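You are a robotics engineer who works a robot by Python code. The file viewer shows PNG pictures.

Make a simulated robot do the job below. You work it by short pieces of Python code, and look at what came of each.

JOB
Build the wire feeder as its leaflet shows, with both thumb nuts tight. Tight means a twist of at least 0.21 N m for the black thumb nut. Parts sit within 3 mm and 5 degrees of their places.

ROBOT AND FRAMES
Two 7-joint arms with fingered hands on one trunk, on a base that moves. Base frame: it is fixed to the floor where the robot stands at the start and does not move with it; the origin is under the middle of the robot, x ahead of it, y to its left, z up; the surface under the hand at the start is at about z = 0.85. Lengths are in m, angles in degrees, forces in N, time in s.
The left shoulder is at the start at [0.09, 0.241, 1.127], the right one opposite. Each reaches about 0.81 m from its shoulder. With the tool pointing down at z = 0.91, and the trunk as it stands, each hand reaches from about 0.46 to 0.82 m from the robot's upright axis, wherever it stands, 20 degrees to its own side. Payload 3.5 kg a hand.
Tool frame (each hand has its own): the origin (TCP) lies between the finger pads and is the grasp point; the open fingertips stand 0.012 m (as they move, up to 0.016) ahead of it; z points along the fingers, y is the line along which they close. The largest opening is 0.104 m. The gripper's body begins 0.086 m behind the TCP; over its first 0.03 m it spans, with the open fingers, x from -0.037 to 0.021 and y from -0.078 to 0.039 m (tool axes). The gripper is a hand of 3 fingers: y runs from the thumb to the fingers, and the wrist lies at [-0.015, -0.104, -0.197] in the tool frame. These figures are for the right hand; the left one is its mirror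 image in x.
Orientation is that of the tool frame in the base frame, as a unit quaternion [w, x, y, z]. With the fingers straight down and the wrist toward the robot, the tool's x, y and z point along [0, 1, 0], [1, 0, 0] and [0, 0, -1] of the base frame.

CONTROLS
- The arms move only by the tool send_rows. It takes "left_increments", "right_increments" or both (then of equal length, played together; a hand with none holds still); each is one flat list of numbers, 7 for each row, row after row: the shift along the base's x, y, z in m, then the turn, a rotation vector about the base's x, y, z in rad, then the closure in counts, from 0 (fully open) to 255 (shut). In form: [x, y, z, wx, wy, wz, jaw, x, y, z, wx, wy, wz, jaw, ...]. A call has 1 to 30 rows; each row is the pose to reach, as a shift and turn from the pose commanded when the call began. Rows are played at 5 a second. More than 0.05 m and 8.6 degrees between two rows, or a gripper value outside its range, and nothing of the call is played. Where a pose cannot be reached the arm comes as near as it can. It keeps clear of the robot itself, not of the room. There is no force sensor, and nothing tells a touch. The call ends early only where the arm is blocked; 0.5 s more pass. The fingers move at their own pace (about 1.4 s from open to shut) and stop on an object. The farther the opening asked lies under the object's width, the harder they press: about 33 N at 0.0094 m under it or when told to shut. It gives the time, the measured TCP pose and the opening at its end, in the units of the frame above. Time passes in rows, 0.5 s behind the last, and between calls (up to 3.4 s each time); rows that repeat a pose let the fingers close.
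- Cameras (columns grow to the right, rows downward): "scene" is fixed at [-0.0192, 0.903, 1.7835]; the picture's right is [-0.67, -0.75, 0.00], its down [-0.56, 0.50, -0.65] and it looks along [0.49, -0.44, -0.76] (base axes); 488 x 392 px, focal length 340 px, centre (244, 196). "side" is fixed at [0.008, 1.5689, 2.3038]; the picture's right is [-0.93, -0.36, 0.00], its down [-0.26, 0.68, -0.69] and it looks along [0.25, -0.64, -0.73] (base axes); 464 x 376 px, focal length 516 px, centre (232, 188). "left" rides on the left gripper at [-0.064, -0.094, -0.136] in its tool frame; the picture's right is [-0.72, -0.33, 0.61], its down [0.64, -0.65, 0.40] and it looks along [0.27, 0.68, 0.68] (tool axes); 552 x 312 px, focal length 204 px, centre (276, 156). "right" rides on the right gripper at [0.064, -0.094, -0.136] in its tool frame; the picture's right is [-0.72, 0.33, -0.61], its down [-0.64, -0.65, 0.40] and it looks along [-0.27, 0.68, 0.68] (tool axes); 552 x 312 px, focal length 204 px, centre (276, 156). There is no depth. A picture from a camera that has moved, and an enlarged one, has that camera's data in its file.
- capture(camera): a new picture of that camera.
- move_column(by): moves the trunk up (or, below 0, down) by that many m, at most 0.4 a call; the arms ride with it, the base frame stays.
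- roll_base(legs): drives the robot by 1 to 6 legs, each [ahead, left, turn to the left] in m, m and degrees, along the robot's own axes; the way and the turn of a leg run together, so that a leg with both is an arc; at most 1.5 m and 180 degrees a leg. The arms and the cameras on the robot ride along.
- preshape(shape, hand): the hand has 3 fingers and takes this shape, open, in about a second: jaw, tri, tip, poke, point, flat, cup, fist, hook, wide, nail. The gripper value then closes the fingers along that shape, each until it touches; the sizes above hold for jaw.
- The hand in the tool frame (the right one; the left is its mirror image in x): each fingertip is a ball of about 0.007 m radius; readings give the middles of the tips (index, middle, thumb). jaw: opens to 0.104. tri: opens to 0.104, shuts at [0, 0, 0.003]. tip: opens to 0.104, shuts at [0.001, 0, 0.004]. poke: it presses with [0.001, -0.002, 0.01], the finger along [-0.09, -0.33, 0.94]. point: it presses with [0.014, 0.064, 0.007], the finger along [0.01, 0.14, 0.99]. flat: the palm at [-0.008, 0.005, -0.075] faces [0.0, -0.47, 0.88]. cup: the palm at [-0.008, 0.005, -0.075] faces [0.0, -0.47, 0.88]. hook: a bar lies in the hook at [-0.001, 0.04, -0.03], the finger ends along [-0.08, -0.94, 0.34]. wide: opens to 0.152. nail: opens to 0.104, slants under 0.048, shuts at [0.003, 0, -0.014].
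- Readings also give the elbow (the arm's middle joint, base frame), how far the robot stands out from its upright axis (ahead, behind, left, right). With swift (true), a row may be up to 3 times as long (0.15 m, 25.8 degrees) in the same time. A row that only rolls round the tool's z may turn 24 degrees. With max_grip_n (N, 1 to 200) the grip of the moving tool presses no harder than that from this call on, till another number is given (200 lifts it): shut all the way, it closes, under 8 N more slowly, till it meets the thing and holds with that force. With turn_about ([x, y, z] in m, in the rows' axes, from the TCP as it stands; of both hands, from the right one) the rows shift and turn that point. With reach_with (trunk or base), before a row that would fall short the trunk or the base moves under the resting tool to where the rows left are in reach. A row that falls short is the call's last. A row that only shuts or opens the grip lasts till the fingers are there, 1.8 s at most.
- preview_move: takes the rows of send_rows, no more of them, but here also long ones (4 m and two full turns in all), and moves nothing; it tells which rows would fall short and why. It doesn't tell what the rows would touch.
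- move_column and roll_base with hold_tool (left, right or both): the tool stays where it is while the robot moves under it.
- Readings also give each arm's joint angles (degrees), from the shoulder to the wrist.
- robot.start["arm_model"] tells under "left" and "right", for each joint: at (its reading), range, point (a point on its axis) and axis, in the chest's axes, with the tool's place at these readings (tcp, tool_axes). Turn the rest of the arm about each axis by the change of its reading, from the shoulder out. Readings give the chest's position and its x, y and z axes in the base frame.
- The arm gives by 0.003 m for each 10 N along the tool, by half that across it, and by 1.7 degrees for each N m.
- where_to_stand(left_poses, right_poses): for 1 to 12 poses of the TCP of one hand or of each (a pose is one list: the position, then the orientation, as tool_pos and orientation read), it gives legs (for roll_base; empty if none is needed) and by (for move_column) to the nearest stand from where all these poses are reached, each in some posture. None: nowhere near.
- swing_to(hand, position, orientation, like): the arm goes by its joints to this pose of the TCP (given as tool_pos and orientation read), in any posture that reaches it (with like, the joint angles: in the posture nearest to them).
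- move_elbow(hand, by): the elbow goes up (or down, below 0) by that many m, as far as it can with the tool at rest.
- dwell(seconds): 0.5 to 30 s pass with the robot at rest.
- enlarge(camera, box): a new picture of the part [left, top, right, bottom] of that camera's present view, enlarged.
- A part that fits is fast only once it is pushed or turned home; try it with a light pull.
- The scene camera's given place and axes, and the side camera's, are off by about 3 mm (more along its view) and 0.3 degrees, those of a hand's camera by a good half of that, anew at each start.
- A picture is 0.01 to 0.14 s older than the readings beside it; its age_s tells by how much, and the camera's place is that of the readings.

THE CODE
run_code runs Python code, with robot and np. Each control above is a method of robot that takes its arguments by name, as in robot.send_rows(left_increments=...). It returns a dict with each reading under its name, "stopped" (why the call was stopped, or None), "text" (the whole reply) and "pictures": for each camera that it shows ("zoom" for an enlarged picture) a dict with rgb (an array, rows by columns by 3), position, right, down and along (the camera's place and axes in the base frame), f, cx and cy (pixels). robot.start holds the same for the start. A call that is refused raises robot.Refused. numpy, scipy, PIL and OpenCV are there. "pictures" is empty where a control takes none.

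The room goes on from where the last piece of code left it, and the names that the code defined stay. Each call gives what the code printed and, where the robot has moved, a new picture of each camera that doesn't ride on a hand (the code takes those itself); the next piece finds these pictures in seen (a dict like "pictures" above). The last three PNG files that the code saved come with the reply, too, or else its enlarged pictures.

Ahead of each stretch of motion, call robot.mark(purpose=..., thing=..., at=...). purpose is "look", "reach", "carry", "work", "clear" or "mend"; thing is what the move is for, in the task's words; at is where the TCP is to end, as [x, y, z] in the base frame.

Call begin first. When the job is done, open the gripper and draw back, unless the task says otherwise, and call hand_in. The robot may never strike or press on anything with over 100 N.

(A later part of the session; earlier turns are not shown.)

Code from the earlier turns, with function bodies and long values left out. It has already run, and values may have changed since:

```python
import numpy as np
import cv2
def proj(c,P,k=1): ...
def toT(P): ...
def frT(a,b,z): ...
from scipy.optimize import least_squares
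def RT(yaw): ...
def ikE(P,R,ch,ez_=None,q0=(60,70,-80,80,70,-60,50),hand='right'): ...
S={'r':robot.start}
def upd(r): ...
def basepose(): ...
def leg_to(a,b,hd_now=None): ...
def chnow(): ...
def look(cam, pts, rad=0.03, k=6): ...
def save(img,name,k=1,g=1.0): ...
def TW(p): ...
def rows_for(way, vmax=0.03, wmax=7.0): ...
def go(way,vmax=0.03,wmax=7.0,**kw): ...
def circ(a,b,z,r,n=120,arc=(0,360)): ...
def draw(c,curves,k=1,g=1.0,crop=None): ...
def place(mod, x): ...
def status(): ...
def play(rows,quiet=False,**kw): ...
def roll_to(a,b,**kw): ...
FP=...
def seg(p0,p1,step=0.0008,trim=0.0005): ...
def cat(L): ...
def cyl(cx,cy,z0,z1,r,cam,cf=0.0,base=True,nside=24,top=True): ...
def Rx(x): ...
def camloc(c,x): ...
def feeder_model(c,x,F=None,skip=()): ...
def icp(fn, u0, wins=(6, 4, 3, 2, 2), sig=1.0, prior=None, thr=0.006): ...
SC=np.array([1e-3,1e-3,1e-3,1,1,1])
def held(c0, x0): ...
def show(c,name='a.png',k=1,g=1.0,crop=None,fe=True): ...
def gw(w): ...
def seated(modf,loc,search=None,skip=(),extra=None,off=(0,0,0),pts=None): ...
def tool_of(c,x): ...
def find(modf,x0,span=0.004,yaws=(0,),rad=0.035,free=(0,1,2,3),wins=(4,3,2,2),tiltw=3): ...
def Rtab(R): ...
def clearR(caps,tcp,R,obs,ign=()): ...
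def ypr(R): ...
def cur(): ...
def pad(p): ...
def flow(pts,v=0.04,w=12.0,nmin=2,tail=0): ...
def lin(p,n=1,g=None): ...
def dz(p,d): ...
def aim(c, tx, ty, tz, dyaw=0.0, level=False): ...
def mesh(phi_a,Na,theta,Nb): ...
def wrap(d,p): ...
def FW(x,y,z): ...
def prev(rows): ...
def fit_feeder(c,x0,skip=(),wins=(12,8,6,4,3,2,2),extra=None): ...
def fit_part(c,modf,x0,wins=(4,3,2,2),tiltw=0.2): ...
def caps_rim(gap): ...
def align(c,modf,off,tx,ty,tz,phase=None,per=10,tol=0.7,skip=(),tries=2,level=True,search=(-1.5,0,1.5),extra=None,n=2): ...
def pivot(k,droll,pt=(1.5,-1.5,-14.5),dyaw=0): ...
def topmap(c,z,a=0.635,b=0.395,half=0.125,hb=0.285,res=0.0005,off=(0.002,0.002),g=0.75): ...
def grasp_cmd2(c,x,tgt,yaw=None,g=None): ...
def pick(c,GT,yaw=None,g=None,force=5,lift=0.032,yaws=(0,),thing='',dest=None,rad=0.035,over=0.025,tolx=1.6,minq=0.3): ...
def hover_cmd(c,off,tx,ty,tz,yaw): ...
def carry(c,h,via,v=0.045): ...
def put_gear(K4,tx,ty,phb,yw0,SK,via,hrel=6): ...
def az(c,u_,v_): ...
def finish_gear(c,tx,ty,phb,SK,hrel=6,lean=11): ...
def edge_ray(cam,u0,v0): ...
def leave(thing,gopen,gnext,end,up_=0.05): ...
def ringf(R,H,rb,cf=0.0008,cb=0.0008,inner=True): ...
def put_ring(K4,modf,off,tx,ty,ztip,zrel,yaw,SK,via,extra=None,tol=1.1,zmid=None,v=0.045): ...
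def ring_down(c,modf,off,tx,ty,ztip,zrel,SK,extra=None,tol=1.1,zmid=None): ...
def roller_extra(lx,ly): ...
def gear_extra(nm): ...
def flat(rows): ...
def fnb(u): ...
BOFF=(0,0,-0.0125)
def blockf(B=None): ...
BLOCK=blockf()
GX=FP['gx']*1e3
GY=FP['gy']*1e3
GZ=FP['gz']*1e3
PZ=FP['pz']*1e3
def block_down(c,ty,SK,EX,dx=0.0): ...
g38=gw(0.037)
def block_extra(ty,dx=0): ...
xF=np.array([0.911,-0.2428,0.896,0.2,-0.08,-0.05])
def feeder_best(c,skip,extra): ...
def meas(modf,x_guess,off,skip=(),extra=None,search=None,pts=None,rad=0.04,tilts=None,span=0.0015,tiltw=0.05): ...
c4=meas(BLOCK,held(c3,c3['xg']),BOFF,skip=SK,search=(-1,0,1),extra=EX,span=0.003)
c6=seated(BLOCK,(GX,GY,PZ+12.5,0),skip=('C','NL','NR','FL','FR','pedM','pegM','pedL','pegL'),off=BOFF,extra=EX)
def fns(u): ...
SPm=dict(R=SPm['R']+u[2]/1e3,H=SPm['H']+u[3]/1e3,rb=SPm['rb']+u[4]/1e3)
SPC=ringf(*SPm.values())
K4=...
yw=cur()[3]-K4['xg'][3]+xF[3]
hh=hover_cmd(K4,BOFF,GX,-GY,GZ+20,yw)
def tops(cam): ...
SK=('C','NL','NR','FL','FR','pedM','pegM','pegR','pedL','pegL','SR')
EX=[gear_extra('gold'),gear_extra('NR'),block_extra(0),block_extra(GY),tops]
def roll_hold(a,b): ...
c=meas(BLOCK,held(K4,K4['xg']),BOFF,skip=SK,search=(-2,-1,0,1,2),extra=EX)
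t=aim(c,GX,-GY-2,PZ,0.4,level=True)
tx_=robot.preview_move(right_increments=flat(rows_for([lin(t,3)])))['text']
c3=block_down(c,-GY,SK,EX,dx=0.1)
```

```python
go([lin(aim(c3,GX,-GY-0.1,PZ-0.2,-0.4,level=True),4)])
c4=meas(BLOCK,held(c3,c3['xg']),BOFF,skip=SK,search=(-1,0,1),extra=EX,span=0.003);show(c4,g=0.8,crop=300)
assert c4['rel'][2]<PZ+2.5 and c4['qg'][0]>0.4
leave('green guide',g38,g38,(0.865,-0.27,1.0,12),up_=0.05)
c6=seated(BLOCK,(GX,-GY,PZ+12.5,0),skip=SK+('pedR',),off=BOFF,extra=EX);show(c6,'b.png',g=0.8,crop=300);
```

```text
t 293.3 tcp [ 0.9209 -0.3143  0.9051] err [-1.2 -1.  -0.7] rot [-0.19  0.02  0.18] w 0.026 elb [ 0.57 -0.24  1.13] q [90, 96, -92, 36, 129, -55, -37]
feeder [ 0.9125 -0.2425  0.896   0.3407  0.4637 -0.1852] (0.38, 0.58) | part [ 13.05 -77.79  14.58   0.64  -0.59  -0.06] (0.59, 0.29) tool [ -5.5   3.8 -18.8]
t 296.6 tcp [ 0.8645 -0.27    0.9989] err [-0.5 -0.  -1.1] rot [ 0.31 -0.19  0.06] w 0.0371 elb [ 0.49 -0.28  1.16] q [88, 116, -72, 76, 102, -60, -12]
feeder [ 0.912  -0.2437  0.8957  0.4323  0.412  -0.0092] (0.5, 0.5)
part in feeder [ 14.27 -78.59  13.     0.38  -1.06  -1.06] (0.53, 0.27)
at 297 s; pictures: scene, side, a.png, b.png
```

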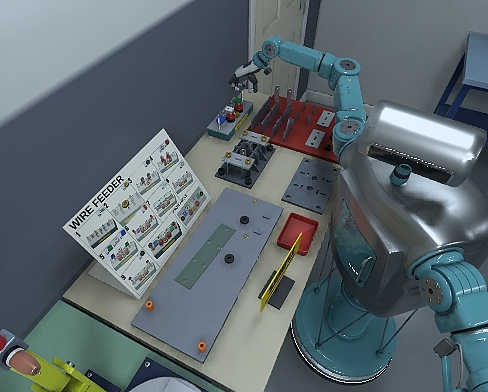

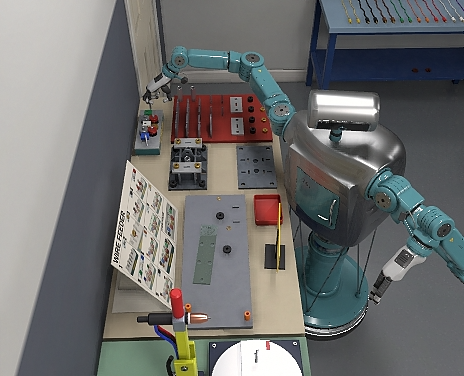

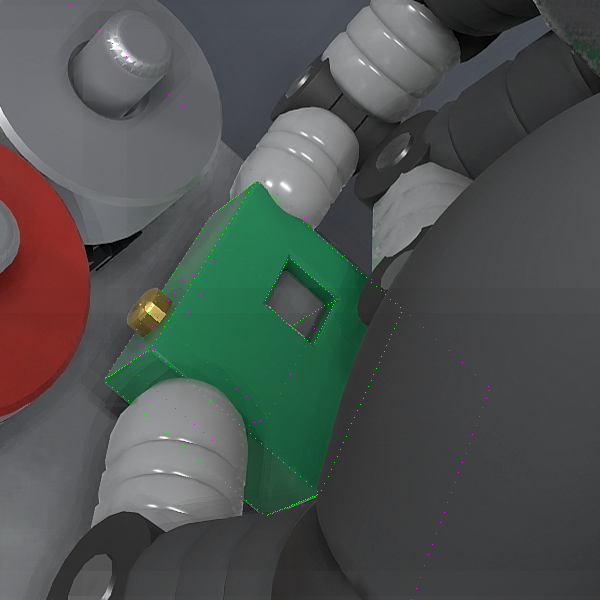

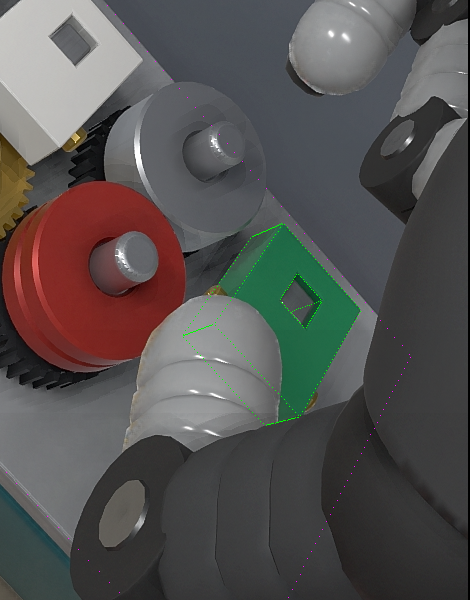

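```python
g28=gw(0.029)
robot.mark(purpose='reach',thing='orange spacer',at=frT(0.5375,0.641,0.876).tolist())
play(prev(flow([(0.72,0.08,1.012,42,g28),(0.58,0.50,0.995,76,g28),(0.537,0.64,0.945,80,g28),(0.537,0.64,0.912,80,g28)],v=0.045,tail=1)))
K1=find(SPC,[0.5378,0.641,0.8962],span=0.005,free=(0,1,2),rad=0.035);show(K1,g=0.8,k=1.5,fe=False);
```

```text
t 302.9 tcp [0.5361 0.6413 0.9082] err [-0.9  1.3 -3.8] rot [0.14 0.08 0.23] w 0.0299 elb [0.55 0.25 1.1 ] q [95, -13, -83, 47, 66, -57, 22]
part [ 0.5377  0.6421  0.897   0.4888  0.0269 -0.2667] 1.44 (0.71, 0.24) in tool [-3.4  0.4 12. ] cit [  66.7  -92.6 -136.2]
at 303 s; pictures: scene, side, a.png
```

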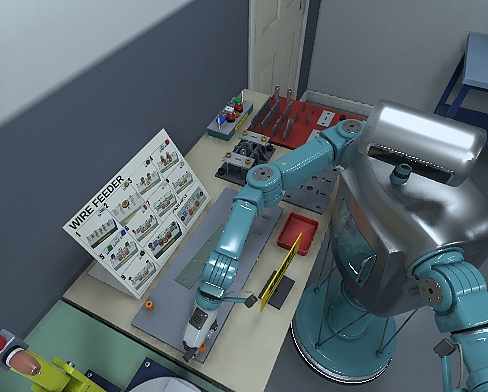

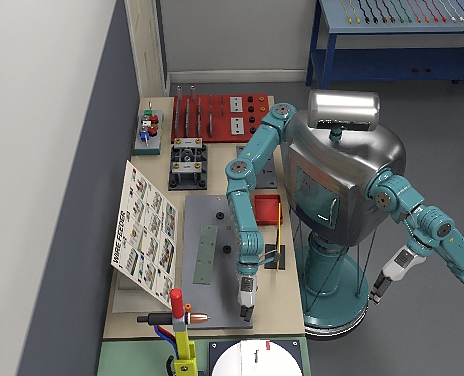

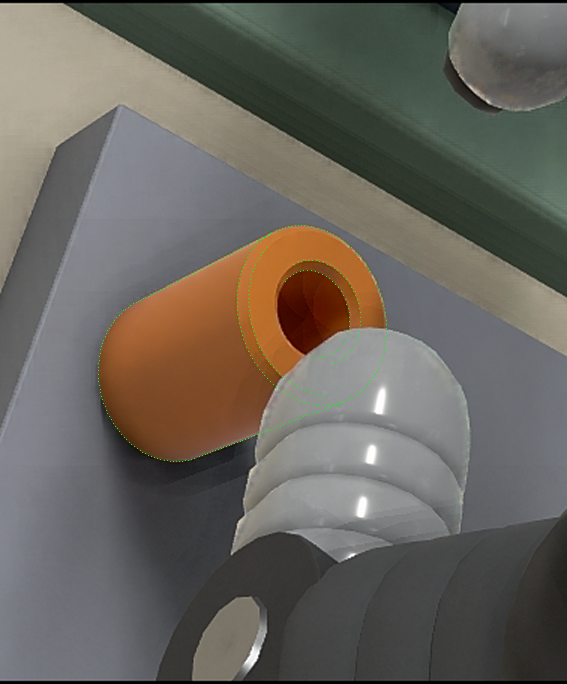

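```python
SOFF=(0,0,-SPm['H']);SH=FP['sh']*1e3;SY=FP['sy']*1e3;print(SH,SY)
K4=pick(K1,(1.1,-1.8,-20.5),thing='orange spacer',dest=FW(0,-SY,22),force=5,lift=0.024,over=0.028,rad=0.03);print(K4['xg'])
```

```text
56.258044646523196 108.71880942370389
t 304.3 tcp [0.5421 0.6419 0.8777] err [ 0.3  0.4 -1.8] rot [0.14 0.08 0.23] w 0.0299 elb [0.54 0.26 1.09] q [93, -14, -86, 44, 68, -53, 21]
part [ 0.5384  0.6412  0.8967  1.448   0.0435 -0.2025] 1.74 (0.89, 0.25) in tool [  3.   -2.1 -19.6] cit [  64.9  -92.3 -134.8]
t 306.4 tcp [0.5399 0.6425 0.8774] err [-0.   1.1 -1.2] rot [0.14 0.08 0.23] w 0.0116 elb [0.54 0.26 1.09] q [93, -13, -86, 44, 67, -53, 22]
[[0.003, 0.012, -0.0125], [-0.0096, -0.0031, -0.0527], [0.0033, -0.0141, -0.0151]]
t 307.4 tcp [0.5393 0.6408 0.9017] err [-0.6 -0.6 -0.9] rot [0.14 0.08 0.23] w 0.0112 elb [0.55 0.26 1.1 ] q [95, -13, -84, 46, 68, -56, 22]
part [ 0.5364  0.6393  0.9212  3.7885 -0.2629 -0.0116] 1.56 (0.75, 0.25) in tool [  2.5  -2.2 -20.1] cit [  64.8  -92.8 -134.9]
[ 0.5364  0.6393  0.9212  3.7885 -0.2629 -0.0116]
at 307 s; pictures: scene, side, a.png
```

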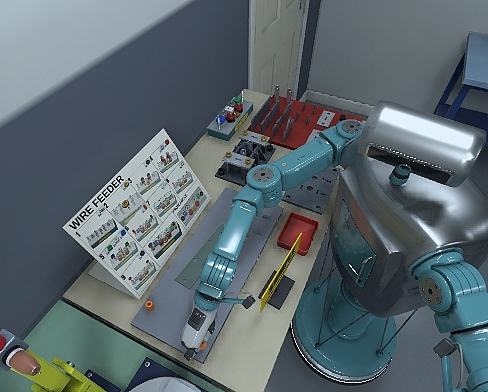

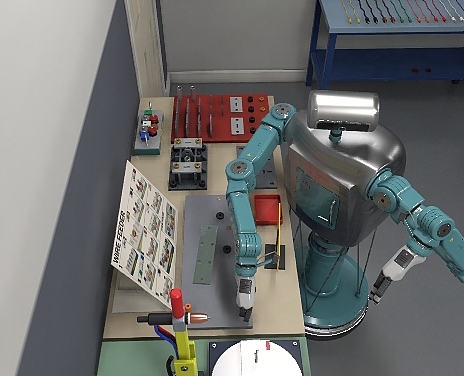

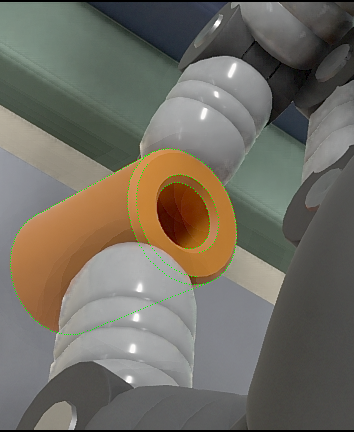

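```python
SK=('C','NL','NR','FL','FR','pedM','pegM','pegR','pedR','pedL','pegL')
EX=[gear_extra('gold'),block_extra(0),block_extra(GY),block_extra(-GY),tops]
FCEN=[[0.912,-0.125,0.93],[0.912,-0.36,0.92],[0.87,-0.24,0.90],[0.955,-0.24,0.90]]
carry(K4,hover_cmd(K4,SOFF,0,-SY,SH+9,-27),[(0.56,0.58,0.96,73,255),(0.69,0.12,1.01,30,255),(0.85,-0.26,1.008,-17,255)],v=0.045)
c=meas(SPC,held(K4,K4['xg']),SOFF,skip=SK,search=(0,),extra=EX,tilts=np.arange(-9,10,3));show(c,g=0.8,crop=560);
```

```text
t 314.7 tcp [ 0.9124 -0.3546  0.9679] err [ 0.3  0.1 -2.6] rot [-0.07 -0.15 -0.02] w 0.0111 elb [ 0.54 -0.26  1.13] q [102, 105, -81, 59, 71, -63, 23]
feeder [ 0.9106 -0.2406  0.897   0.2109  0.3594 -0.5335] (0.29, 0.73) | part [  -1.2  -109.57   63.42 -103.44    0.68    2.42] (0.75, 0.25) tool [  2.1  -1.3 -20.4]
at 315 s; pictures: scene, side, a.png
```

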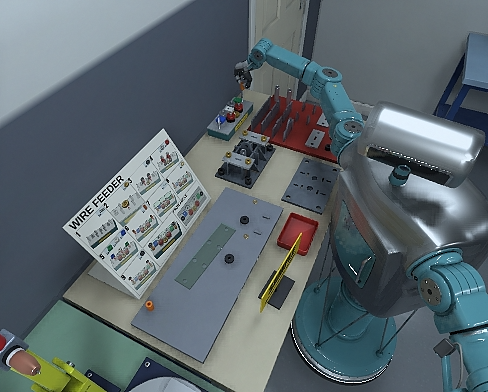

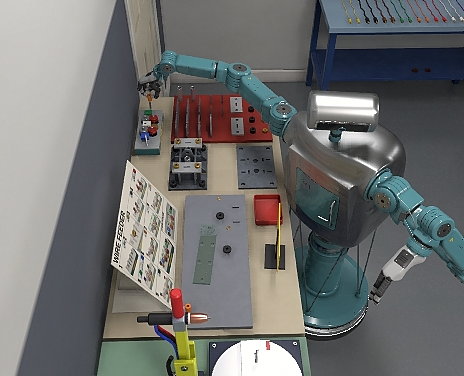

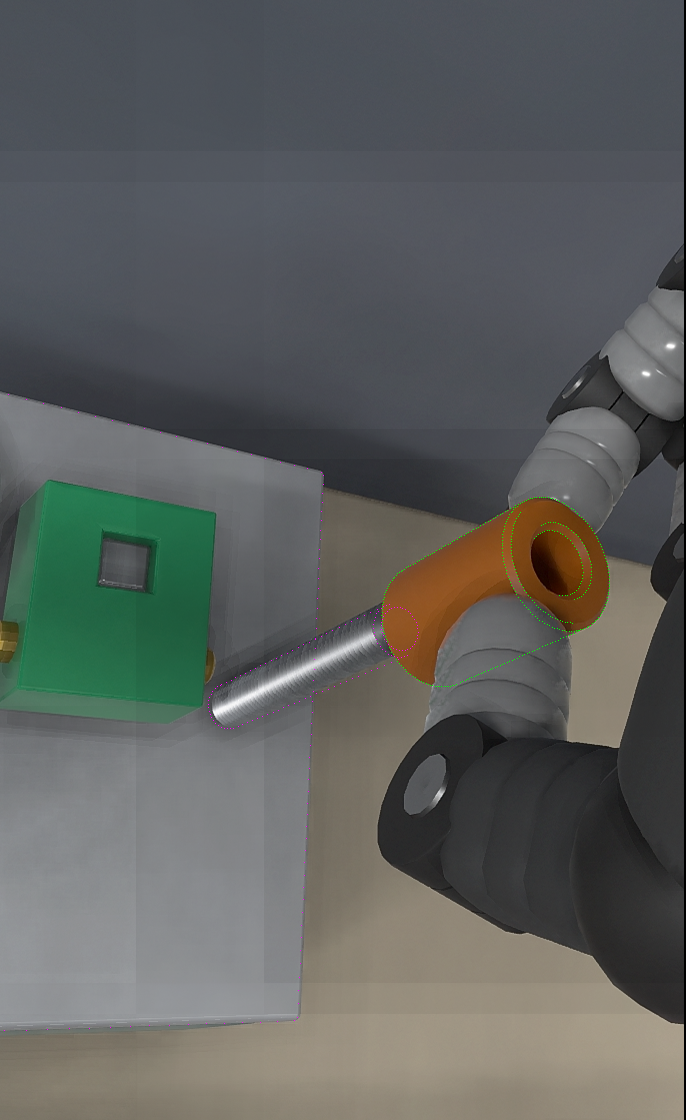

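```python
def fit_feeder(c,x0,skip=(),wins=(12,8,6,4,3,2,2),extra=None):
    x0=np.array(x0,float);m=feeder_model(c,x0,skip=skip)
    if extra: m=cat([m]+[e(camloc(c,x0)) for e in extra])
    v,ql=icp(lambda v:[(c,*place(m,x0+v*SC))],np.zeros(6),wins,prior=lambda v:np.r_[v[:3]*0.05,v[3]*0.3,(x0[4:]+v[4:]-xF[4:])*8.0]);return x0+v*SC,ql
def stud_extra(s): return lambda cam: cyl(0,s*FP['sy'],0.002,FP['sh'],FP['sr'],cam,0.0008,nside=110,top=False)
EX2=EX+[stud_extra(-1)]
c=meas(SPC,held(K4,K4['xg']),SOFF,skip=SK,search=(0,),extra=EX2,tiltw=0.5);show(c,g=0.8,crop=400)
c2=align(c,SPC,SOFF,0,-SY,SH+2.5,skip=SK,search=(0,),extra=EX2)
im=draw(c2,[place(SPC(camloc(c2,c2['xg'])),c2['xg'])[0],place(stud_extra(-1)(camloc(c2,c2['xf'])),c2['xf'])[0]],2,0.8,crop=30);save(im,'a.png')
```

```text
feeder [ 0.9105 -0.2407  0.8965  0.1904  0.2227  0.3761] (0.27, 0.73) | part [  -2.04 -109.65   63.62 -103.44    0.83    1.52] (0.75, 0.25) tool [  2.1  -1.3 -20.4]
t 315.5 tcp [ 0.9144 -0.3537  0.9643] err [ 0.5 -0.2 -1.4] rot [ 0.08 -0.1  -0.1 ] w 0.0111 elb [ 0.54 -0.27  1.13] q [102, 106, -83, 62, 70, -61, 26]
feeder [ 0.9098 -0.2401  0.8957  0.2554  0.3182  0.3072] (0.27, 0.74) | part [   0.48 -108.26   59.45 -103.9    -0.06    0.18] (0.75, 0.25) tool [  2.1  -1.3 -20.3]
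at 315 s; pictures: scene, side, a.png
```

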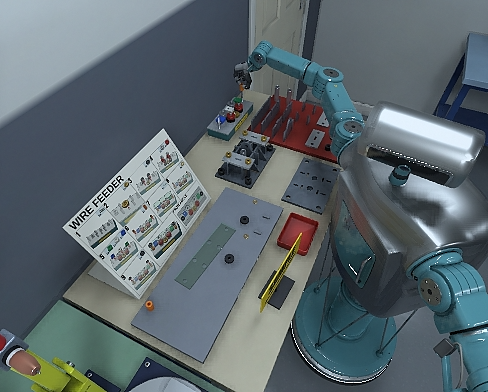

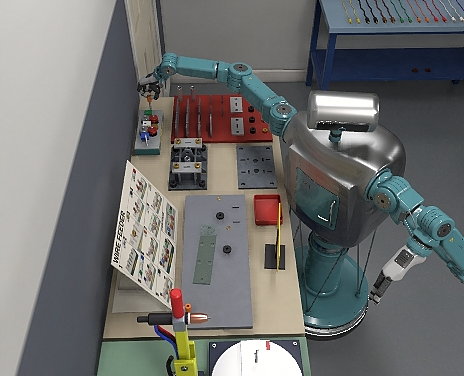

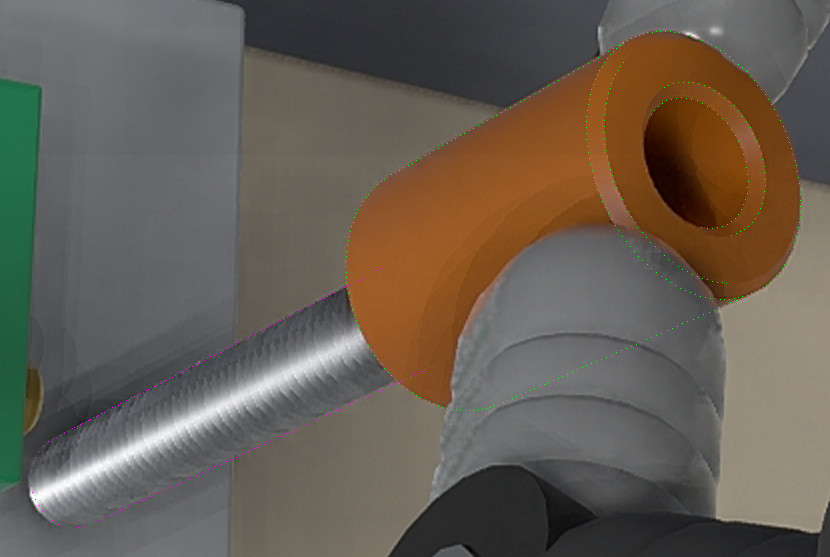

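```python
def spacer_down(c2,s,SK,EX2,zrel=9):
    ty=s*SY
    go([lin(aim(c2,0,ty,SH+1,0,level=True),1),lin(aim(c2,0,ty,SH-10,0,level=True),3)])
    c3=meas(SPC,held(c2,c2['xg']),SOFF,skip=SK,search=(0,),extra=EX2,tiltw=0.3,tilts=np.arange(-12,13,3));show(c3,g=0.8,crop=300)
    assert abs(c3['rel'][2]-(SH-10))<2.5 and np.hypot(*c3['rel'][4:6])<5 and c3['qg'][0]>0.4
    k=cur();go([lin(dz(k,-(c3['rel'][2]-zrel)/1000),5)])
    c4=meas(SPC,held(c3,c3['xg']),SOFF,skip=SK,search=(0,),extra=EX2,tiltw=0.3,span=0.003);show(c4,g=0.8,crop=300)
    return c4
c4=spacer_down(c2,-1,SK,EX2)
```

```text
t 316.7 tcp [ 0.9135 -0.3544  0.9521] err [ 0.1 -0.5 -0.4] rot [ 0.02  0.08 -0.1 ] w 0.0111 elb [ 0.53 -0.27  1.13] q [102, 106, -86, 62, 72, -58, 26]
feeder [ 0.9107 -0.2401  0.8957  0.1078  0.0297 -0.6661] (0.25, 0.7) | part [   1.18 -109.22   45.58 -103.5     0.39    1.11] (0.73, 0.24) tool [  2.1  -1.3 -20.4]
t 318.2 tcp [ 0.9146 -0.3533  0.9148] err [ 1.3  0.7 -1.1] rot [ 0.02  0.08 -0.1 ] w 0.0111 elb [ 0.54 -0.27  1.12] q [100, 106, -93, 62, 74, -51, 29]
feeder [ 0.9105 -0.241   0.8969  0.1669 -0.0245  0.6362] (0.23, 0.72) | part [   1.02 -108.95    9.49 -102.34    0.79   -0.57] (0.54, 0.26) tool [  2.1  -1.3 -20.4]
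at 318 s; pictures: scene, side, a.png
```

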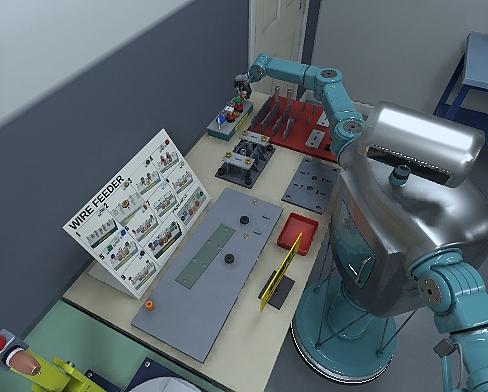

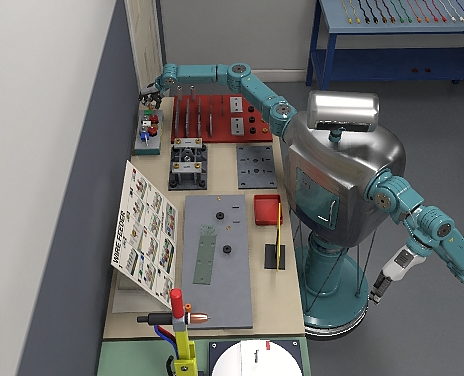

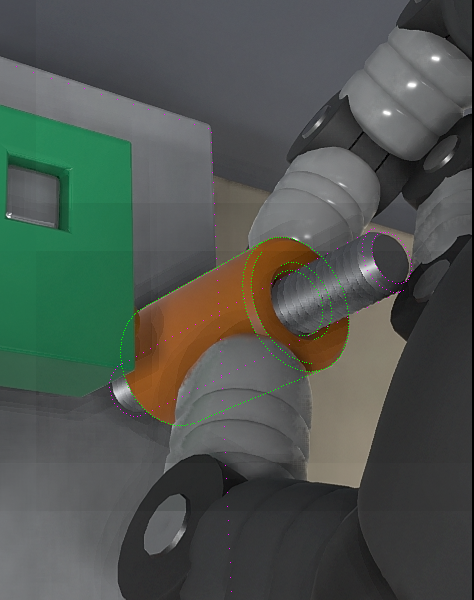

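```python
go([lin(dz(cur(),-0.005),2)],quiet=True)
g22=gw(0.022)
leave('orange spacer',g22,g28,(0.87,-0.31,1.01,-12),up_=0.05)
c6=seated(SPC,(0,-SY,SPm['H']*1e3,0),skip=SK,off=SOFF,extra=EX2);show(c6,'b.png',g=0.8,crop=220)
assert c6['rel'][2]<3.5
robot.mark(purpose='reach',thing='orange spacer',at=frT(0.722,0.6105,0.876).tolist())
play(prev(flow([(0.75,0.05,1.012,25,g28),(0.71,0.40,0.99,55,g28),(0.715,0.555,0.955,62,g28)],v=0.045)))
roll_to(0.168,0.185)
play(prev(flow([(0.721,0.61,0.93,63,g28),(0.721,0.61,0.912,63,g28)],v=0.03,tail=1)))
K1=find(SPC,[0.722,0.6105,0.8965],span=0.005,free=(0,1,2),rad=0.035);show(K1,g=0.8,fe=False)
assert K1['ql'][0]>0.5
K4=pick(K1,(1.8,-1.8,-20.5),thing='orange spacer',dest=FW(0,SY,22),force=5,lift=0.024,over=0.028,rad=0.03);print(K4['xg'])
```

```text
t 322.3 tcp [ 0.8692 -0.3095  1.0113] err [-0.8  0.5  1.3] rot [ 0.26 -0.25  0.15] w 0.028 elb [ 0.5  -0.28  1.13] q [107, 114, -77, 77, 75, -71, 14]
feeder [ 0.9122 -0.2421  0.896   0.2688  0.2038 -0.137 ] (0.38, 0.8)
part in feeder [  -0.39 -109.37    0.36    0.12   -0.22    0.  ] (0.69, 0.25)
t 327.3 tcp [0.7141 0.5563 0.9524] err [-0.9  1.3 -2.6] rot [ 0.05  0.1  -0.24] w 0.028 elb [0.63 0.18 1.12] q [99, 8, -81, 54, 68, -62, 27]
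base [ 0.166  0.181 39.6  ] dh -0.1 cmd [  0.7203   0.6079   0.9549  62.5721 183.8942   0.       0.    ] {}
t 329.9 tcp [0.7207 0.6113 0.9088] err [-0.3  1.3 -3.2] rot [-0.06  0.15 -0.33] w 0.028 elb [0.63 0.24 1.1 ] q [95, 8, -82, 53, 66, -58, 26]
part [ 0.7205  0.6109  0.8969  0.3675 -0.0014 -0.166 ] 1.44 (0.72, 0.23) in tool [-1.5 -0.6 12.6] cit [  65.7  -93.6 -136. ]
t 331.2 tcp [0.724  0.612  0.8767] err [-0.5  2.4 -2.2] rot [-0.06  0.15 -0.33] w 0.028 elb [0.63 0.24 1.08] q [92, 7, -82, 50, 64, -55, 25]
part [ 0.7211  0.6099  0.8966 -0.2653 -0.1029 -0.0742] 1.68 (0.85, 0.24) in tool [  1.9  -2.6 -19.9] cit [  63.8  -94.1 -135.5]
t 332.8 tcp [0.7241 0.6121 0.8772] err [-0.5  2.5 -1.7] rot [ 0.05  0.1  -0.33] w 0.0112 elb [0.63 0.24 1.08] q [92, 7, -82, 50, 64, -55, 25]
[[0.003, 0.0123, -0.0127], [-0.0091, -0.0028, -0.0527], [0.0029, -0.0144, -0.0143]]
t 333.9 tcp [0.7241 0.6112 0.9007] err [-0.4  1.6 -2.2] rot [ 0.    0.   -0.33] w 0.0108 elb [0.63 0.24 1.1 ] q [94, 7, -81, 52, 65, -57, 24]
part [ 0.721   0.6097  0.9213  0.7611 -0.4647  1.171 ] 1.39 (0.73, 0.24) in tool [  2.5  -1.9 -19.4] cit [  63.6  -94.1 -136.7]
[ 0.721   0.6097  0.9213  0.7611 -0.4647  1.171 ]
at 334 s; pictures: scene, side, b.png, a.png
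```

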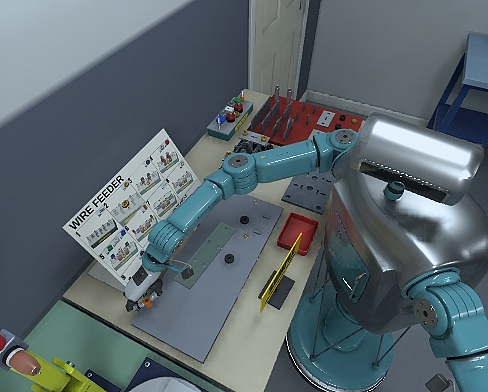

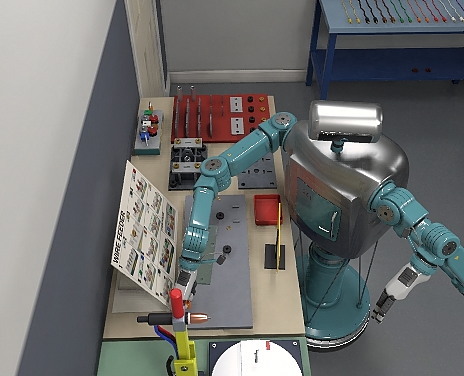

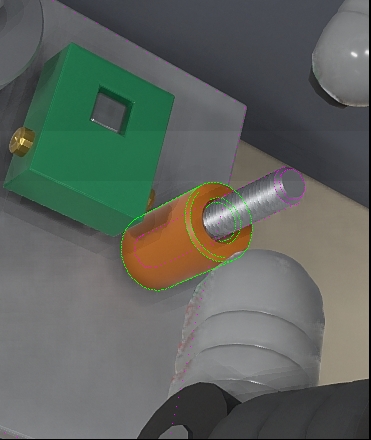

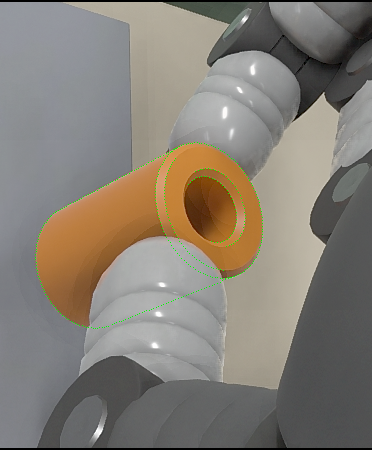

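```python
SK=('C','NL','NR','FL','FR','pedM','pegM','pegR','pedR','pedL','pegL','SR')
EX2=[gear_extra('gold'),gear_extra('NL'),block_extra(GY),tops,stud_extra(1)]
carry(K4,hover_cmd(K4,SOFF,0,SY,SH+9,0),[(0.705,0.56,0.96,58,255),(0.73,0.17,1.008,28,255),(0.86,-0.07,1.005,6,255)],v=0.045)
c=meas(SPC,held(K4,K4['xg']),SOFF,skip=SK,search=(0,),extra=EX2,tilts=np.arange(-9,10,3),tiltw=0.3);show(c,g=0.8,crop=450)
assert c['qg'][0]>0.5
c2=align(c,SPC,SOFF,0,SY,SH+2.5,skip=SK,search=(0,),extra=EX2)
im=draw(c2,[place(SPC(camloc(c2,c2['xg'])),c2['xg'])[0],place(stud_extra(1)(camloc(c2,c2['xf'])),c2['xf'])[0]],1.5,0.8,crop=30);save(im,'b.png')
assert np.hypot(c2['rel'][0],c2['rel'][1]-SY)<1.2 and c2['qf'][0]>0.2
c4=spacer_down(c2,1,SK,EX2,zrel=5)
```

```text
t 338.9 tcp [ 0.913  -0.1352  0.9679] err [ 0.5  1.3 -3. ] rot [-0.22  0.13 -0.23] w 0.011 elb [ 0.54 -0.21  1.13] q [99, 106, -81, 86, 77, -62, 21]
feeder [ 0.91   -0.2432  0.8977  0.075  -0.0943 -0.2331] (0.36, 0.49) | part [ -1.79 112.21  62.3  -59.65   0.35   1.18] (0.74, 0.25) tool [  2.2  -2.1 -19.9]
t 339.8 tcp [ 0.9122 -0.1371  0.9649] err [-1.9  2.8 -2.5] rot [ 0.    0.26 -0.07] w 0.011 elb [ 0.53 -0.21  1.14] q [99, 107, -82, 86, 77, -60, 22]
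feeder [ 0.9115 -0.2429  0.8966  0.1676 -0.0243 -0.1073] (0.37, 0.49) | part [ -0.88 109.03  59.05 -58.55   0.32   0.09] (0.73, 0.25) tool [  2.2  -2.1 -19.9]
t 341.1 tcp [ 0.9137 -0.1387  0.9525] err [-1.3  1.5 -2.1] rot [-0.06  0.09 -0.13] w 0.011 elb [ 0.53 -0.22  1.13] q [98, 107, -84, 87, 76, -57, 23]
feeder [ 0.9115 -0.2452  0.8953  0.1594 -0.1189 -0.0076] (0.31, 0.48) | part [ -0.38 108.35  45.71 -56.1   -0.18  -0.06] (0.72, 0.25) tool [  2.2  -2.1 -19.9]
t 342.5 tcp [ 0.9145 -0.1376  0.9118] err [-0.5  2.7 -2.1] rot [ 0.01 -0.   -0.39] w 0.011 elb [ 0.53 -0.21  1.13] q [96, 107, -90, 87, 76, -49, 25]
feeder [ 0.9099 -0.2435  0.8964  0.1114 -0.1329 -0.0019] (0.27, 0.5) | part [ -0.23 108.44   5.2  -55.78   0.12  -0.16] (0.56, 0.25) tool [  2.2  -2.2 -20. ]
at 343 s; pictures: scene, side, b.png, a.png
```

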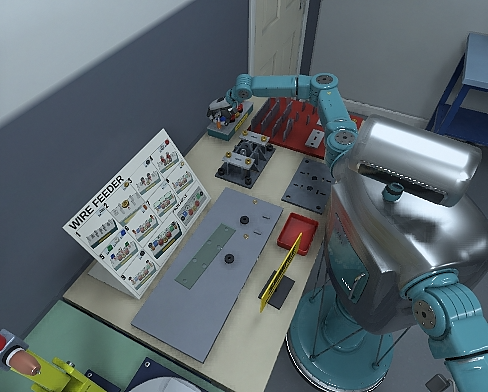

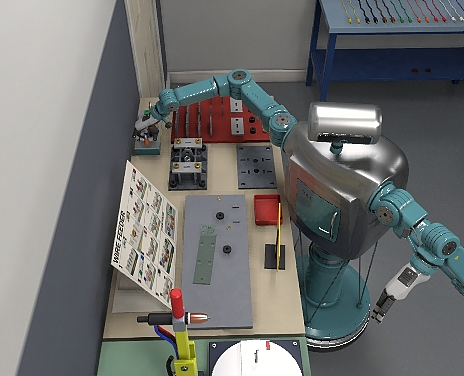

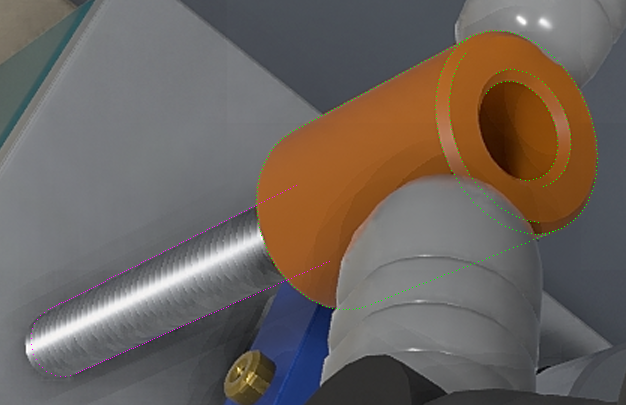

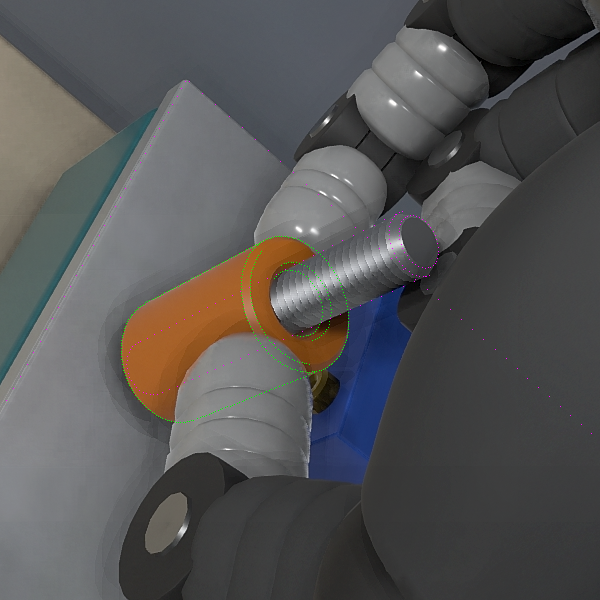

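```python
g64=gw(0.064)
leave('orange spacer',g22,g28,(0.87,-0.125,1.01,5),up_=0.055)
c6=seated(SPC,(0,SY,SPm['H']*1e3,0),skip=SK,off=SOFF,extra=EX2);show(c6,'b.png',g=0.8,crop=220)
assert c6['rel'][2]<3.5
print(ikE(frT(0.669,0.395,0.862),RT(-10),chnow(),1.11,q0=(95,30,-90,100,45,-105,115)))
robot.mark(purpose='reach',thing='clear cover',at=frT(0.669,0.395,0.862).tolist())
rows=flow([(0.76,0.08,1.012,2,g64),(0.68,0.33,0.975,-4,g64),(0.669,0.394,0.93,-7,g64),(0.669,0.394,0.90,-7,g64)],v=0.045,tail=1)
play(prev(rows));print(S['r']['right_fingertips'])
CV=look('right',[[0.655,0.28,0.872],[0.68,0.51,0.872],[0.669,0.394,0.92]],0.05);print(CV['rgb'].shape)
save(cv2.resize(CV['rgb'],None,fx=0.7,fy=0.7,interpolation=cv2.INTER_AREA),'a.png',g=0.8)
```

```text
t 345.5 tcp [ 0.8695 -0.1233  1.0078] err [-0.5  1.7 -2.2] rot [-0.12 -0.23 -0.33] w 0.0286 elb [ 0.5  -0.22  1.14] q [101, 113, -76, 96, 80, -69, 19]
feeder [ 0.9114 -0.2432  0.8961  0.4025  0.1281 -0.0051] (0.34, 0.46)
part in feeder [ -0.09 107.95  -0.54  -0.5   -0.31  -0.12] (0.79, 0.23)
(array([  98.8542,   26.7152, -100.2237,  107.2383,   56.5013, -104.2947,  129.7669]), np.float64(1.459456828631323e-06), array([0.6791, 0.1487, 1.111 ]))
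t 349.2 tcp [0.6698 0.3955 0.8982] err [ 0.8  1.5 -1.8] rot [ 0.04  0.16 -0.19] w 0.0636 elb [0.68 0.15 1.17] q [110, 26, -108, 109, 65, -98, 130]
[[-0.0007, 0.0383, -0.002], [-0.0095, -0.0041, -0.0472], [0.0004, -0.0393, -0.0035]]
(1464, 1890, 3)
at 349 s; pictures: scene, side, b.png, a.png
```

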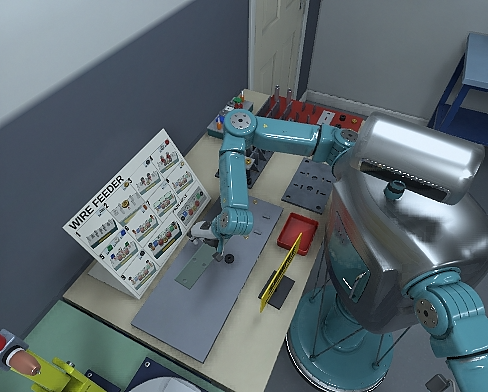

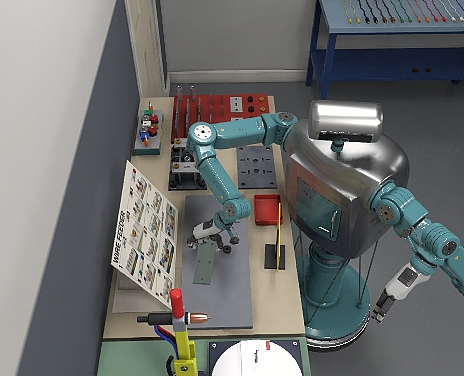

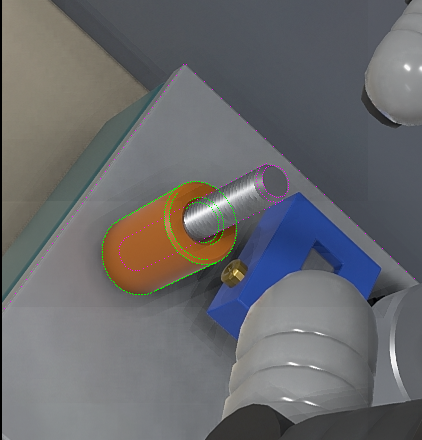

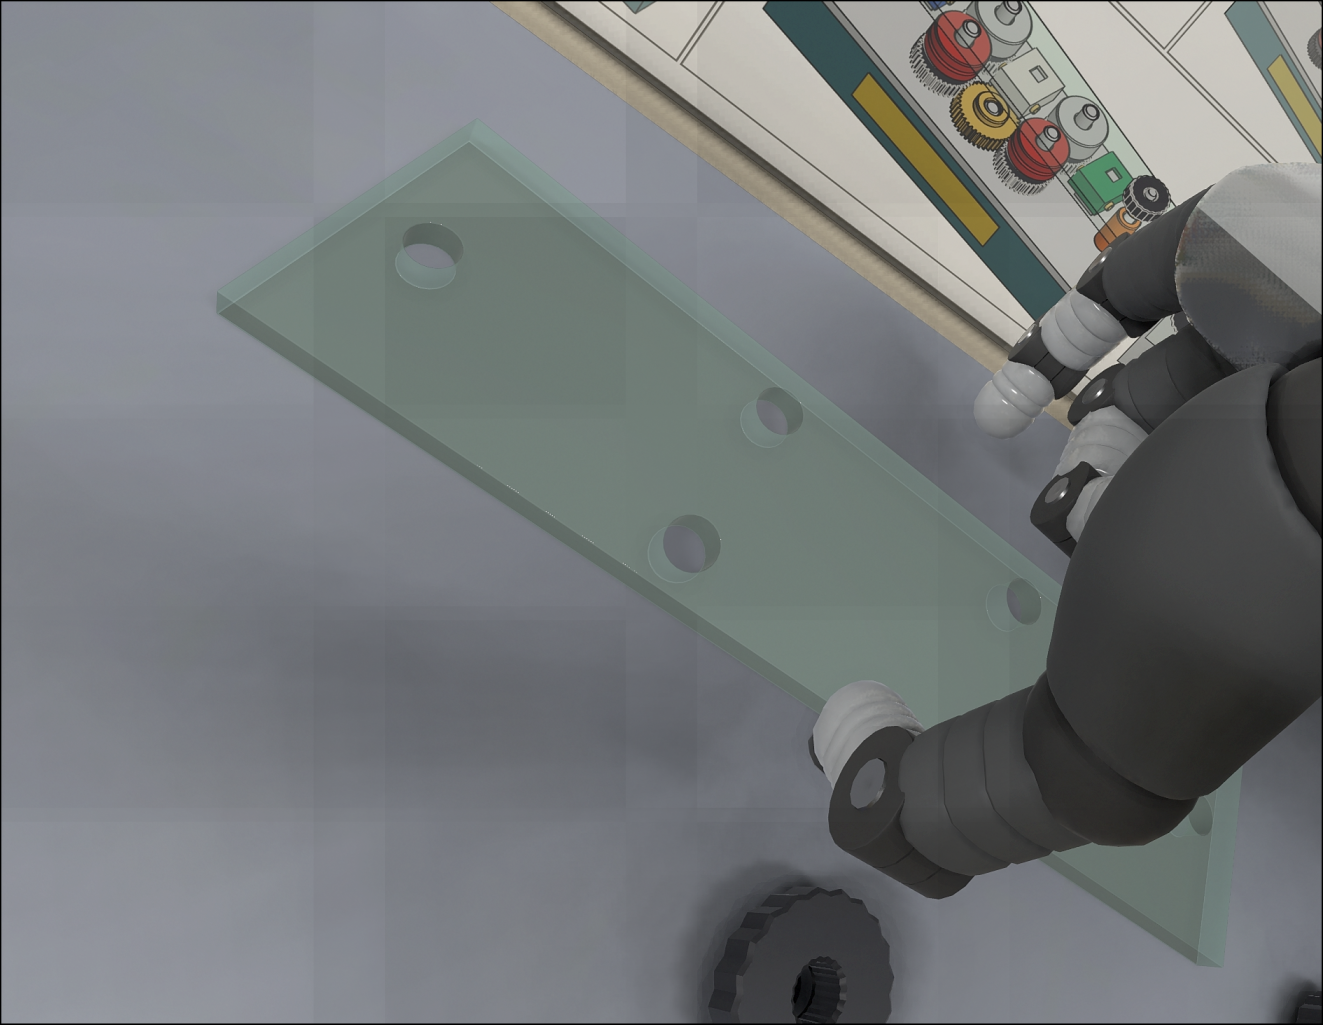

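```python
CP=dict(hw=0.029,hl=0.122,t=0.005,px=0.0183,py=0.0383,sy=0.1087,rp=0.0056,rs=0.0048)
def coverf(C=None):
    C=C or CP;w,l,t=C['hw'],C['hl'],C['t'];L=[]
    for z in (0,-t):
        L+=[seg([w,-l,z],[w,l,z],110),seg([-w,-l,z],[-w,l,z],110),seg([-w,l,z],[w,l,z],50),seg([-w,-l,z],[w,-l,z],50)]
        for sx in (1,-1):
            L.append(circ(0,sx*C['sy'],z,C['rs'],50))
            for sy in (1,-1): L.append(circ(sx*C['px'],sy*C['py'],z,C['rp'],40))
    return cat(L)
loc=np.array([[.029,.122,0],[-.029,.122,0],[-.029,-.122,0],[0,.1087,0],[.0183,.0383,0],[-.0183,.0383,0],[.0183,-.0383,0]])
pix=np.array([[476,119],[218,291],[1222,966],[432,246],[779,411],[691,544],[1023,601]])/0.7
s=least_squares(lambda v:(proj(CV,TW(loc@Rx([0,0,0,v[2],0,0]).T+np.array([v[0],v[1],0.872])))-pix).ravel(),[0.669,0.395,-6.4],x_scale=[.001,.001,.3]);print(s.x,np.round(s.fun,1))
x0=np.array([s.x[0],s.x[1],0.872,s.x[2],0,0]);ks=[k for k in CP if k!='sy']
def fnc(u):
    C=dict(CP);C.update({k:CP[k]+v*1e-3 for k,v in zip(ks,u[6:])});return [(CV,*place(coverf(C),x0+u[:6]*SC))]
u,ql=icp(fnc,np.zeros(6+len(ks)),wins=(14,10,8,6,4,3,2,2),thr=0.002,prior=lambda v:np.r_[v[:4]*0.02,v[4:6]*2,v[6:]*0.3]);print(ql,x0+u[:6]*SC,{k:round(CP[k]*1e3+v,2) for k,v in zip(ks,u[6:])})
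im=draw(CV,[fnc(u)[0][1]],1,0.8);save(im[150:1100,280:1560],'a.png')
NU=look('right',[[0.596,0.381,0.875]],0.025);save(NU,'b.png',1.5,0.5)
```

```text
[ 0.6671  0.3953 -6.2427] [  4.    7.7   8.3   6.3 -18.4  -5.4   1.1   2.8  -6.    0.9  -5.5  -2.4  -9.5  -0.2]
(0.59, 0.35) [ 0.6663  0.395   0.8748 -6.1126 -0.1411  0.1712] {'hw': np.float64(29.12), 'hl': np.float64(122.76), 't': np.float64(8.11), 'px': np.float64(18.34), 'py': np.float64(38.27), 'rp': np.float64(5.74), 'rs': np.float64(4.85)}
at 349 s; pictures: a.png, b.png
```

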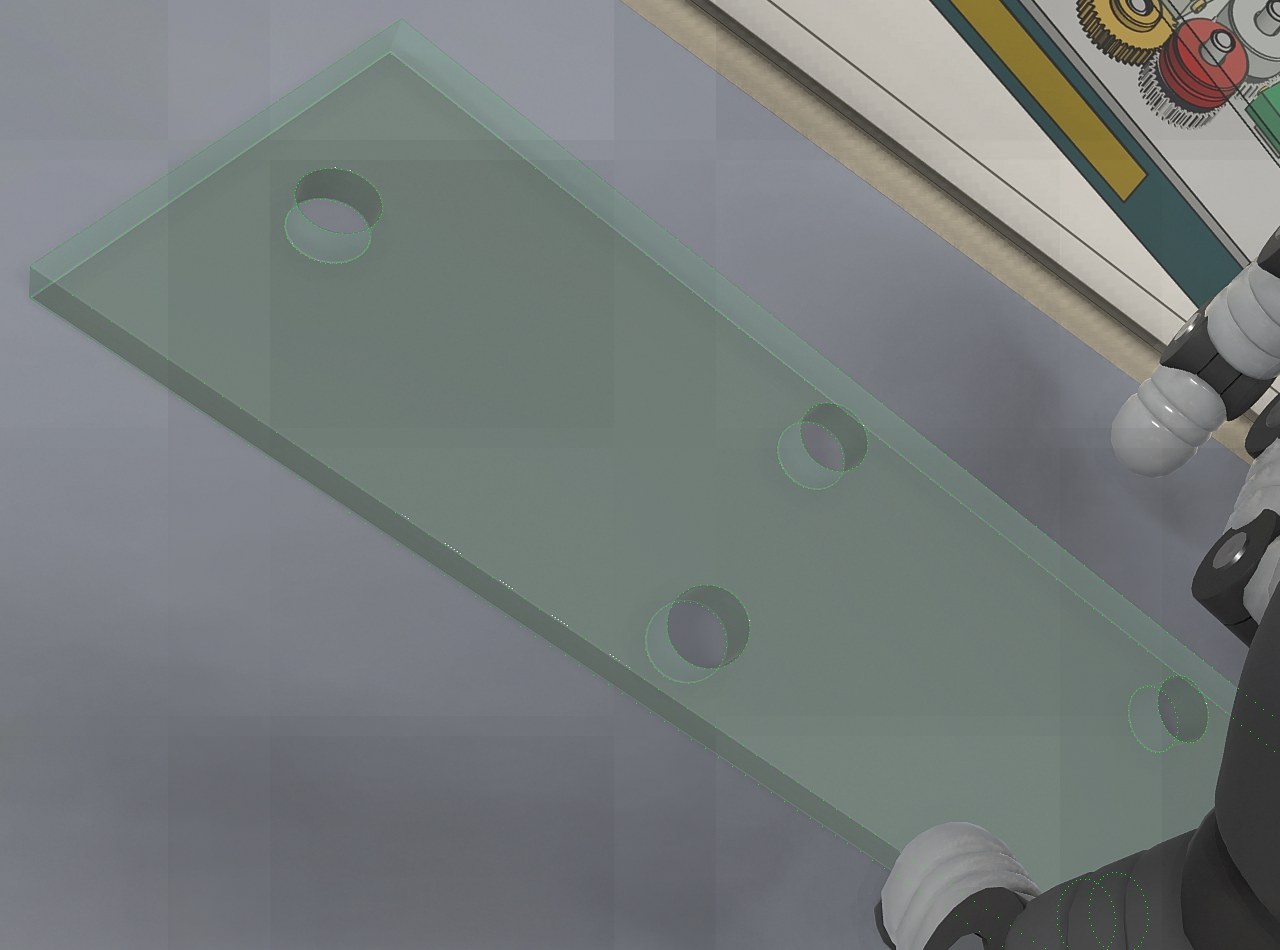

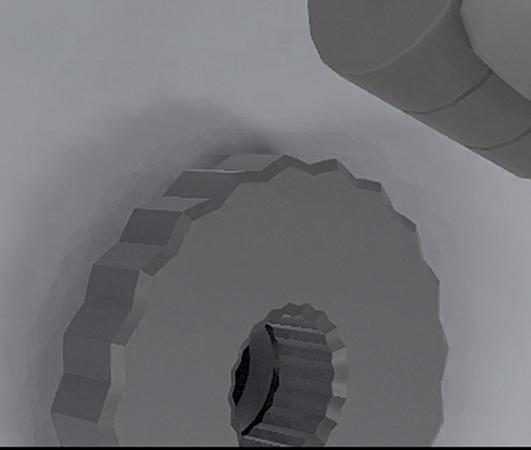

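```python
import inspect
print(status())
print(CP)
r=robot.capture(camera='right')
c=r['pictures']['right']
from PIL import Image
Image.fromarray(c['rgb']).resize((1104,624),Image.LANCZOS).save('v.png')
```

```text
t 349.2 tcp [0.6698 0.3955 0.8982] err [ 0.8  1.5 -1.8] rot [ 0.04  0.16 -0.19] w 0.0636 elb [0.68 0.15 1.17] q [110, 26, -108, 109, 65, -98, 130]
None
{'hw': 0.029, 'hl': 0.122, 't': 0.005, 'px': 0.0183, 'py': 0.0383, 'sy': 0.1087, 'rp': 0.0056, 'rs': 0.0048}
at 349 s; pictures: v.png
```

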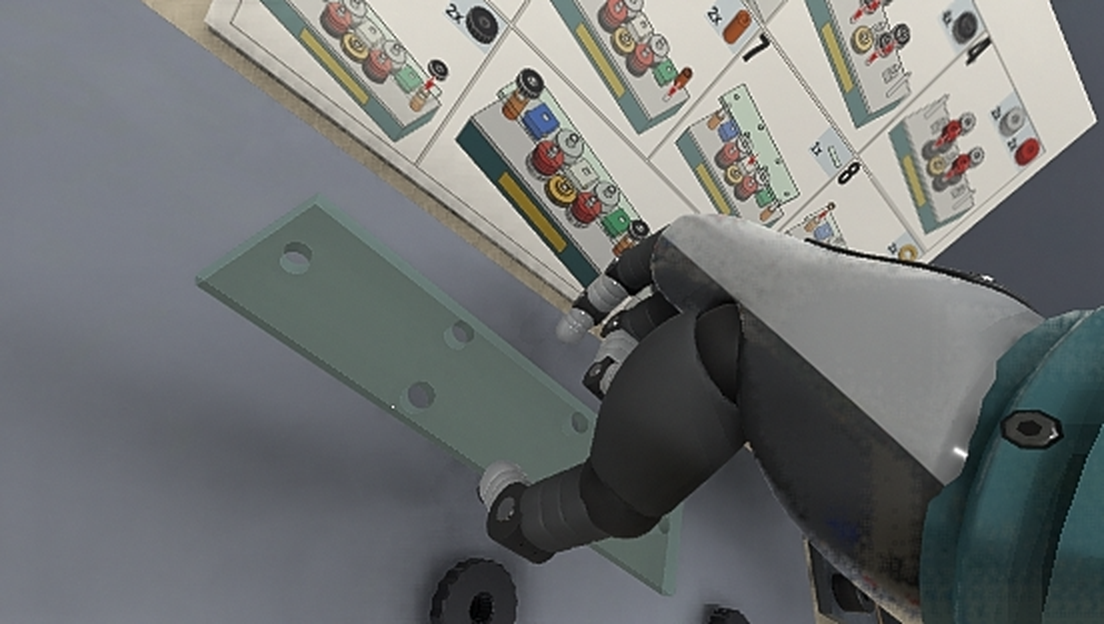

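```python
Image.fromarray(c['rgb']).save('v.png')
```

```text
at 349 s; pictures: v.png
```

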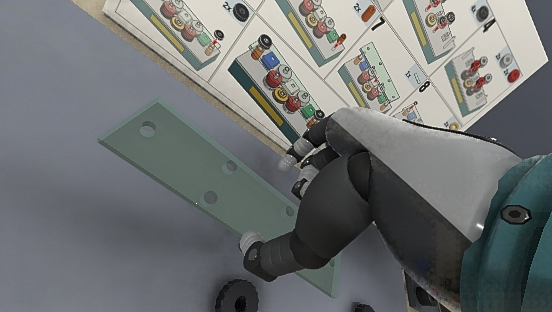

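```python
Image.fromarray(c['rgb'][::4,::4]).save('v.png')
```

```text
at 349 s; pictures: v.png
```

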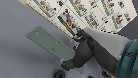

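```python
CP.update(hw=0.02912,hl=0.12276,t=0.0081,px=0.01834,py=0.03827,sy=0.1087,rp=0.00574,rs=0.00485)
COV=coverf()
def fit_cover(c,x0,wins=(5,4,3,2,2),tiltw=0.2,thr=0.002,mod=None):
    x0=np.array(list(x0)+[0]*(6-len(x0)),float);m=mod or COV
    v,ql=icp(lambda v:[(c,*place(m,x0+v*SC))],np.zeros(6),wins,prior=lambda v:np.r_[v[:4]*0.05,(x0[4:]+v[4:])*tiltw],thr=thr);return x0+v*SC,ql
xc0=np.array([0.6663,0.395,0.8748,-6.1,0,0])
def covpts(x): return [x[:3]+Rx(x)@np.array([sx*0.029,sy*0.123,0]) for sx in (1,-1) for sy in (1,-1)]
c=look('right',covpts(xc0)+[[0.596,0.381,0.87]],0.015,k=4)
xc,ql=fit_cover(c,xc0);print(xc,ql,tool_of(c,xc))
c.update(xg=xc,modf=COV);show(c,g=0.7,fe=False);CV=c
print(S['r']['right_fingertips'],cur())
```

```text
[ 0.6664  0.395   0.8747 -6.1231 -0.1574  0.1896] (0.6, 0.43) [-1.5966 -0.4905 22.2638]
[[-0.0007, 0.0383, -0.002], [-0.0095, -0.0041, -0.0472], [0.0004, -0.0393, -0.0035]] [ 0.669   0.394   0.9    -7.     98.0769  0.      0.    ]
at 349 s; pictures: a.png
```

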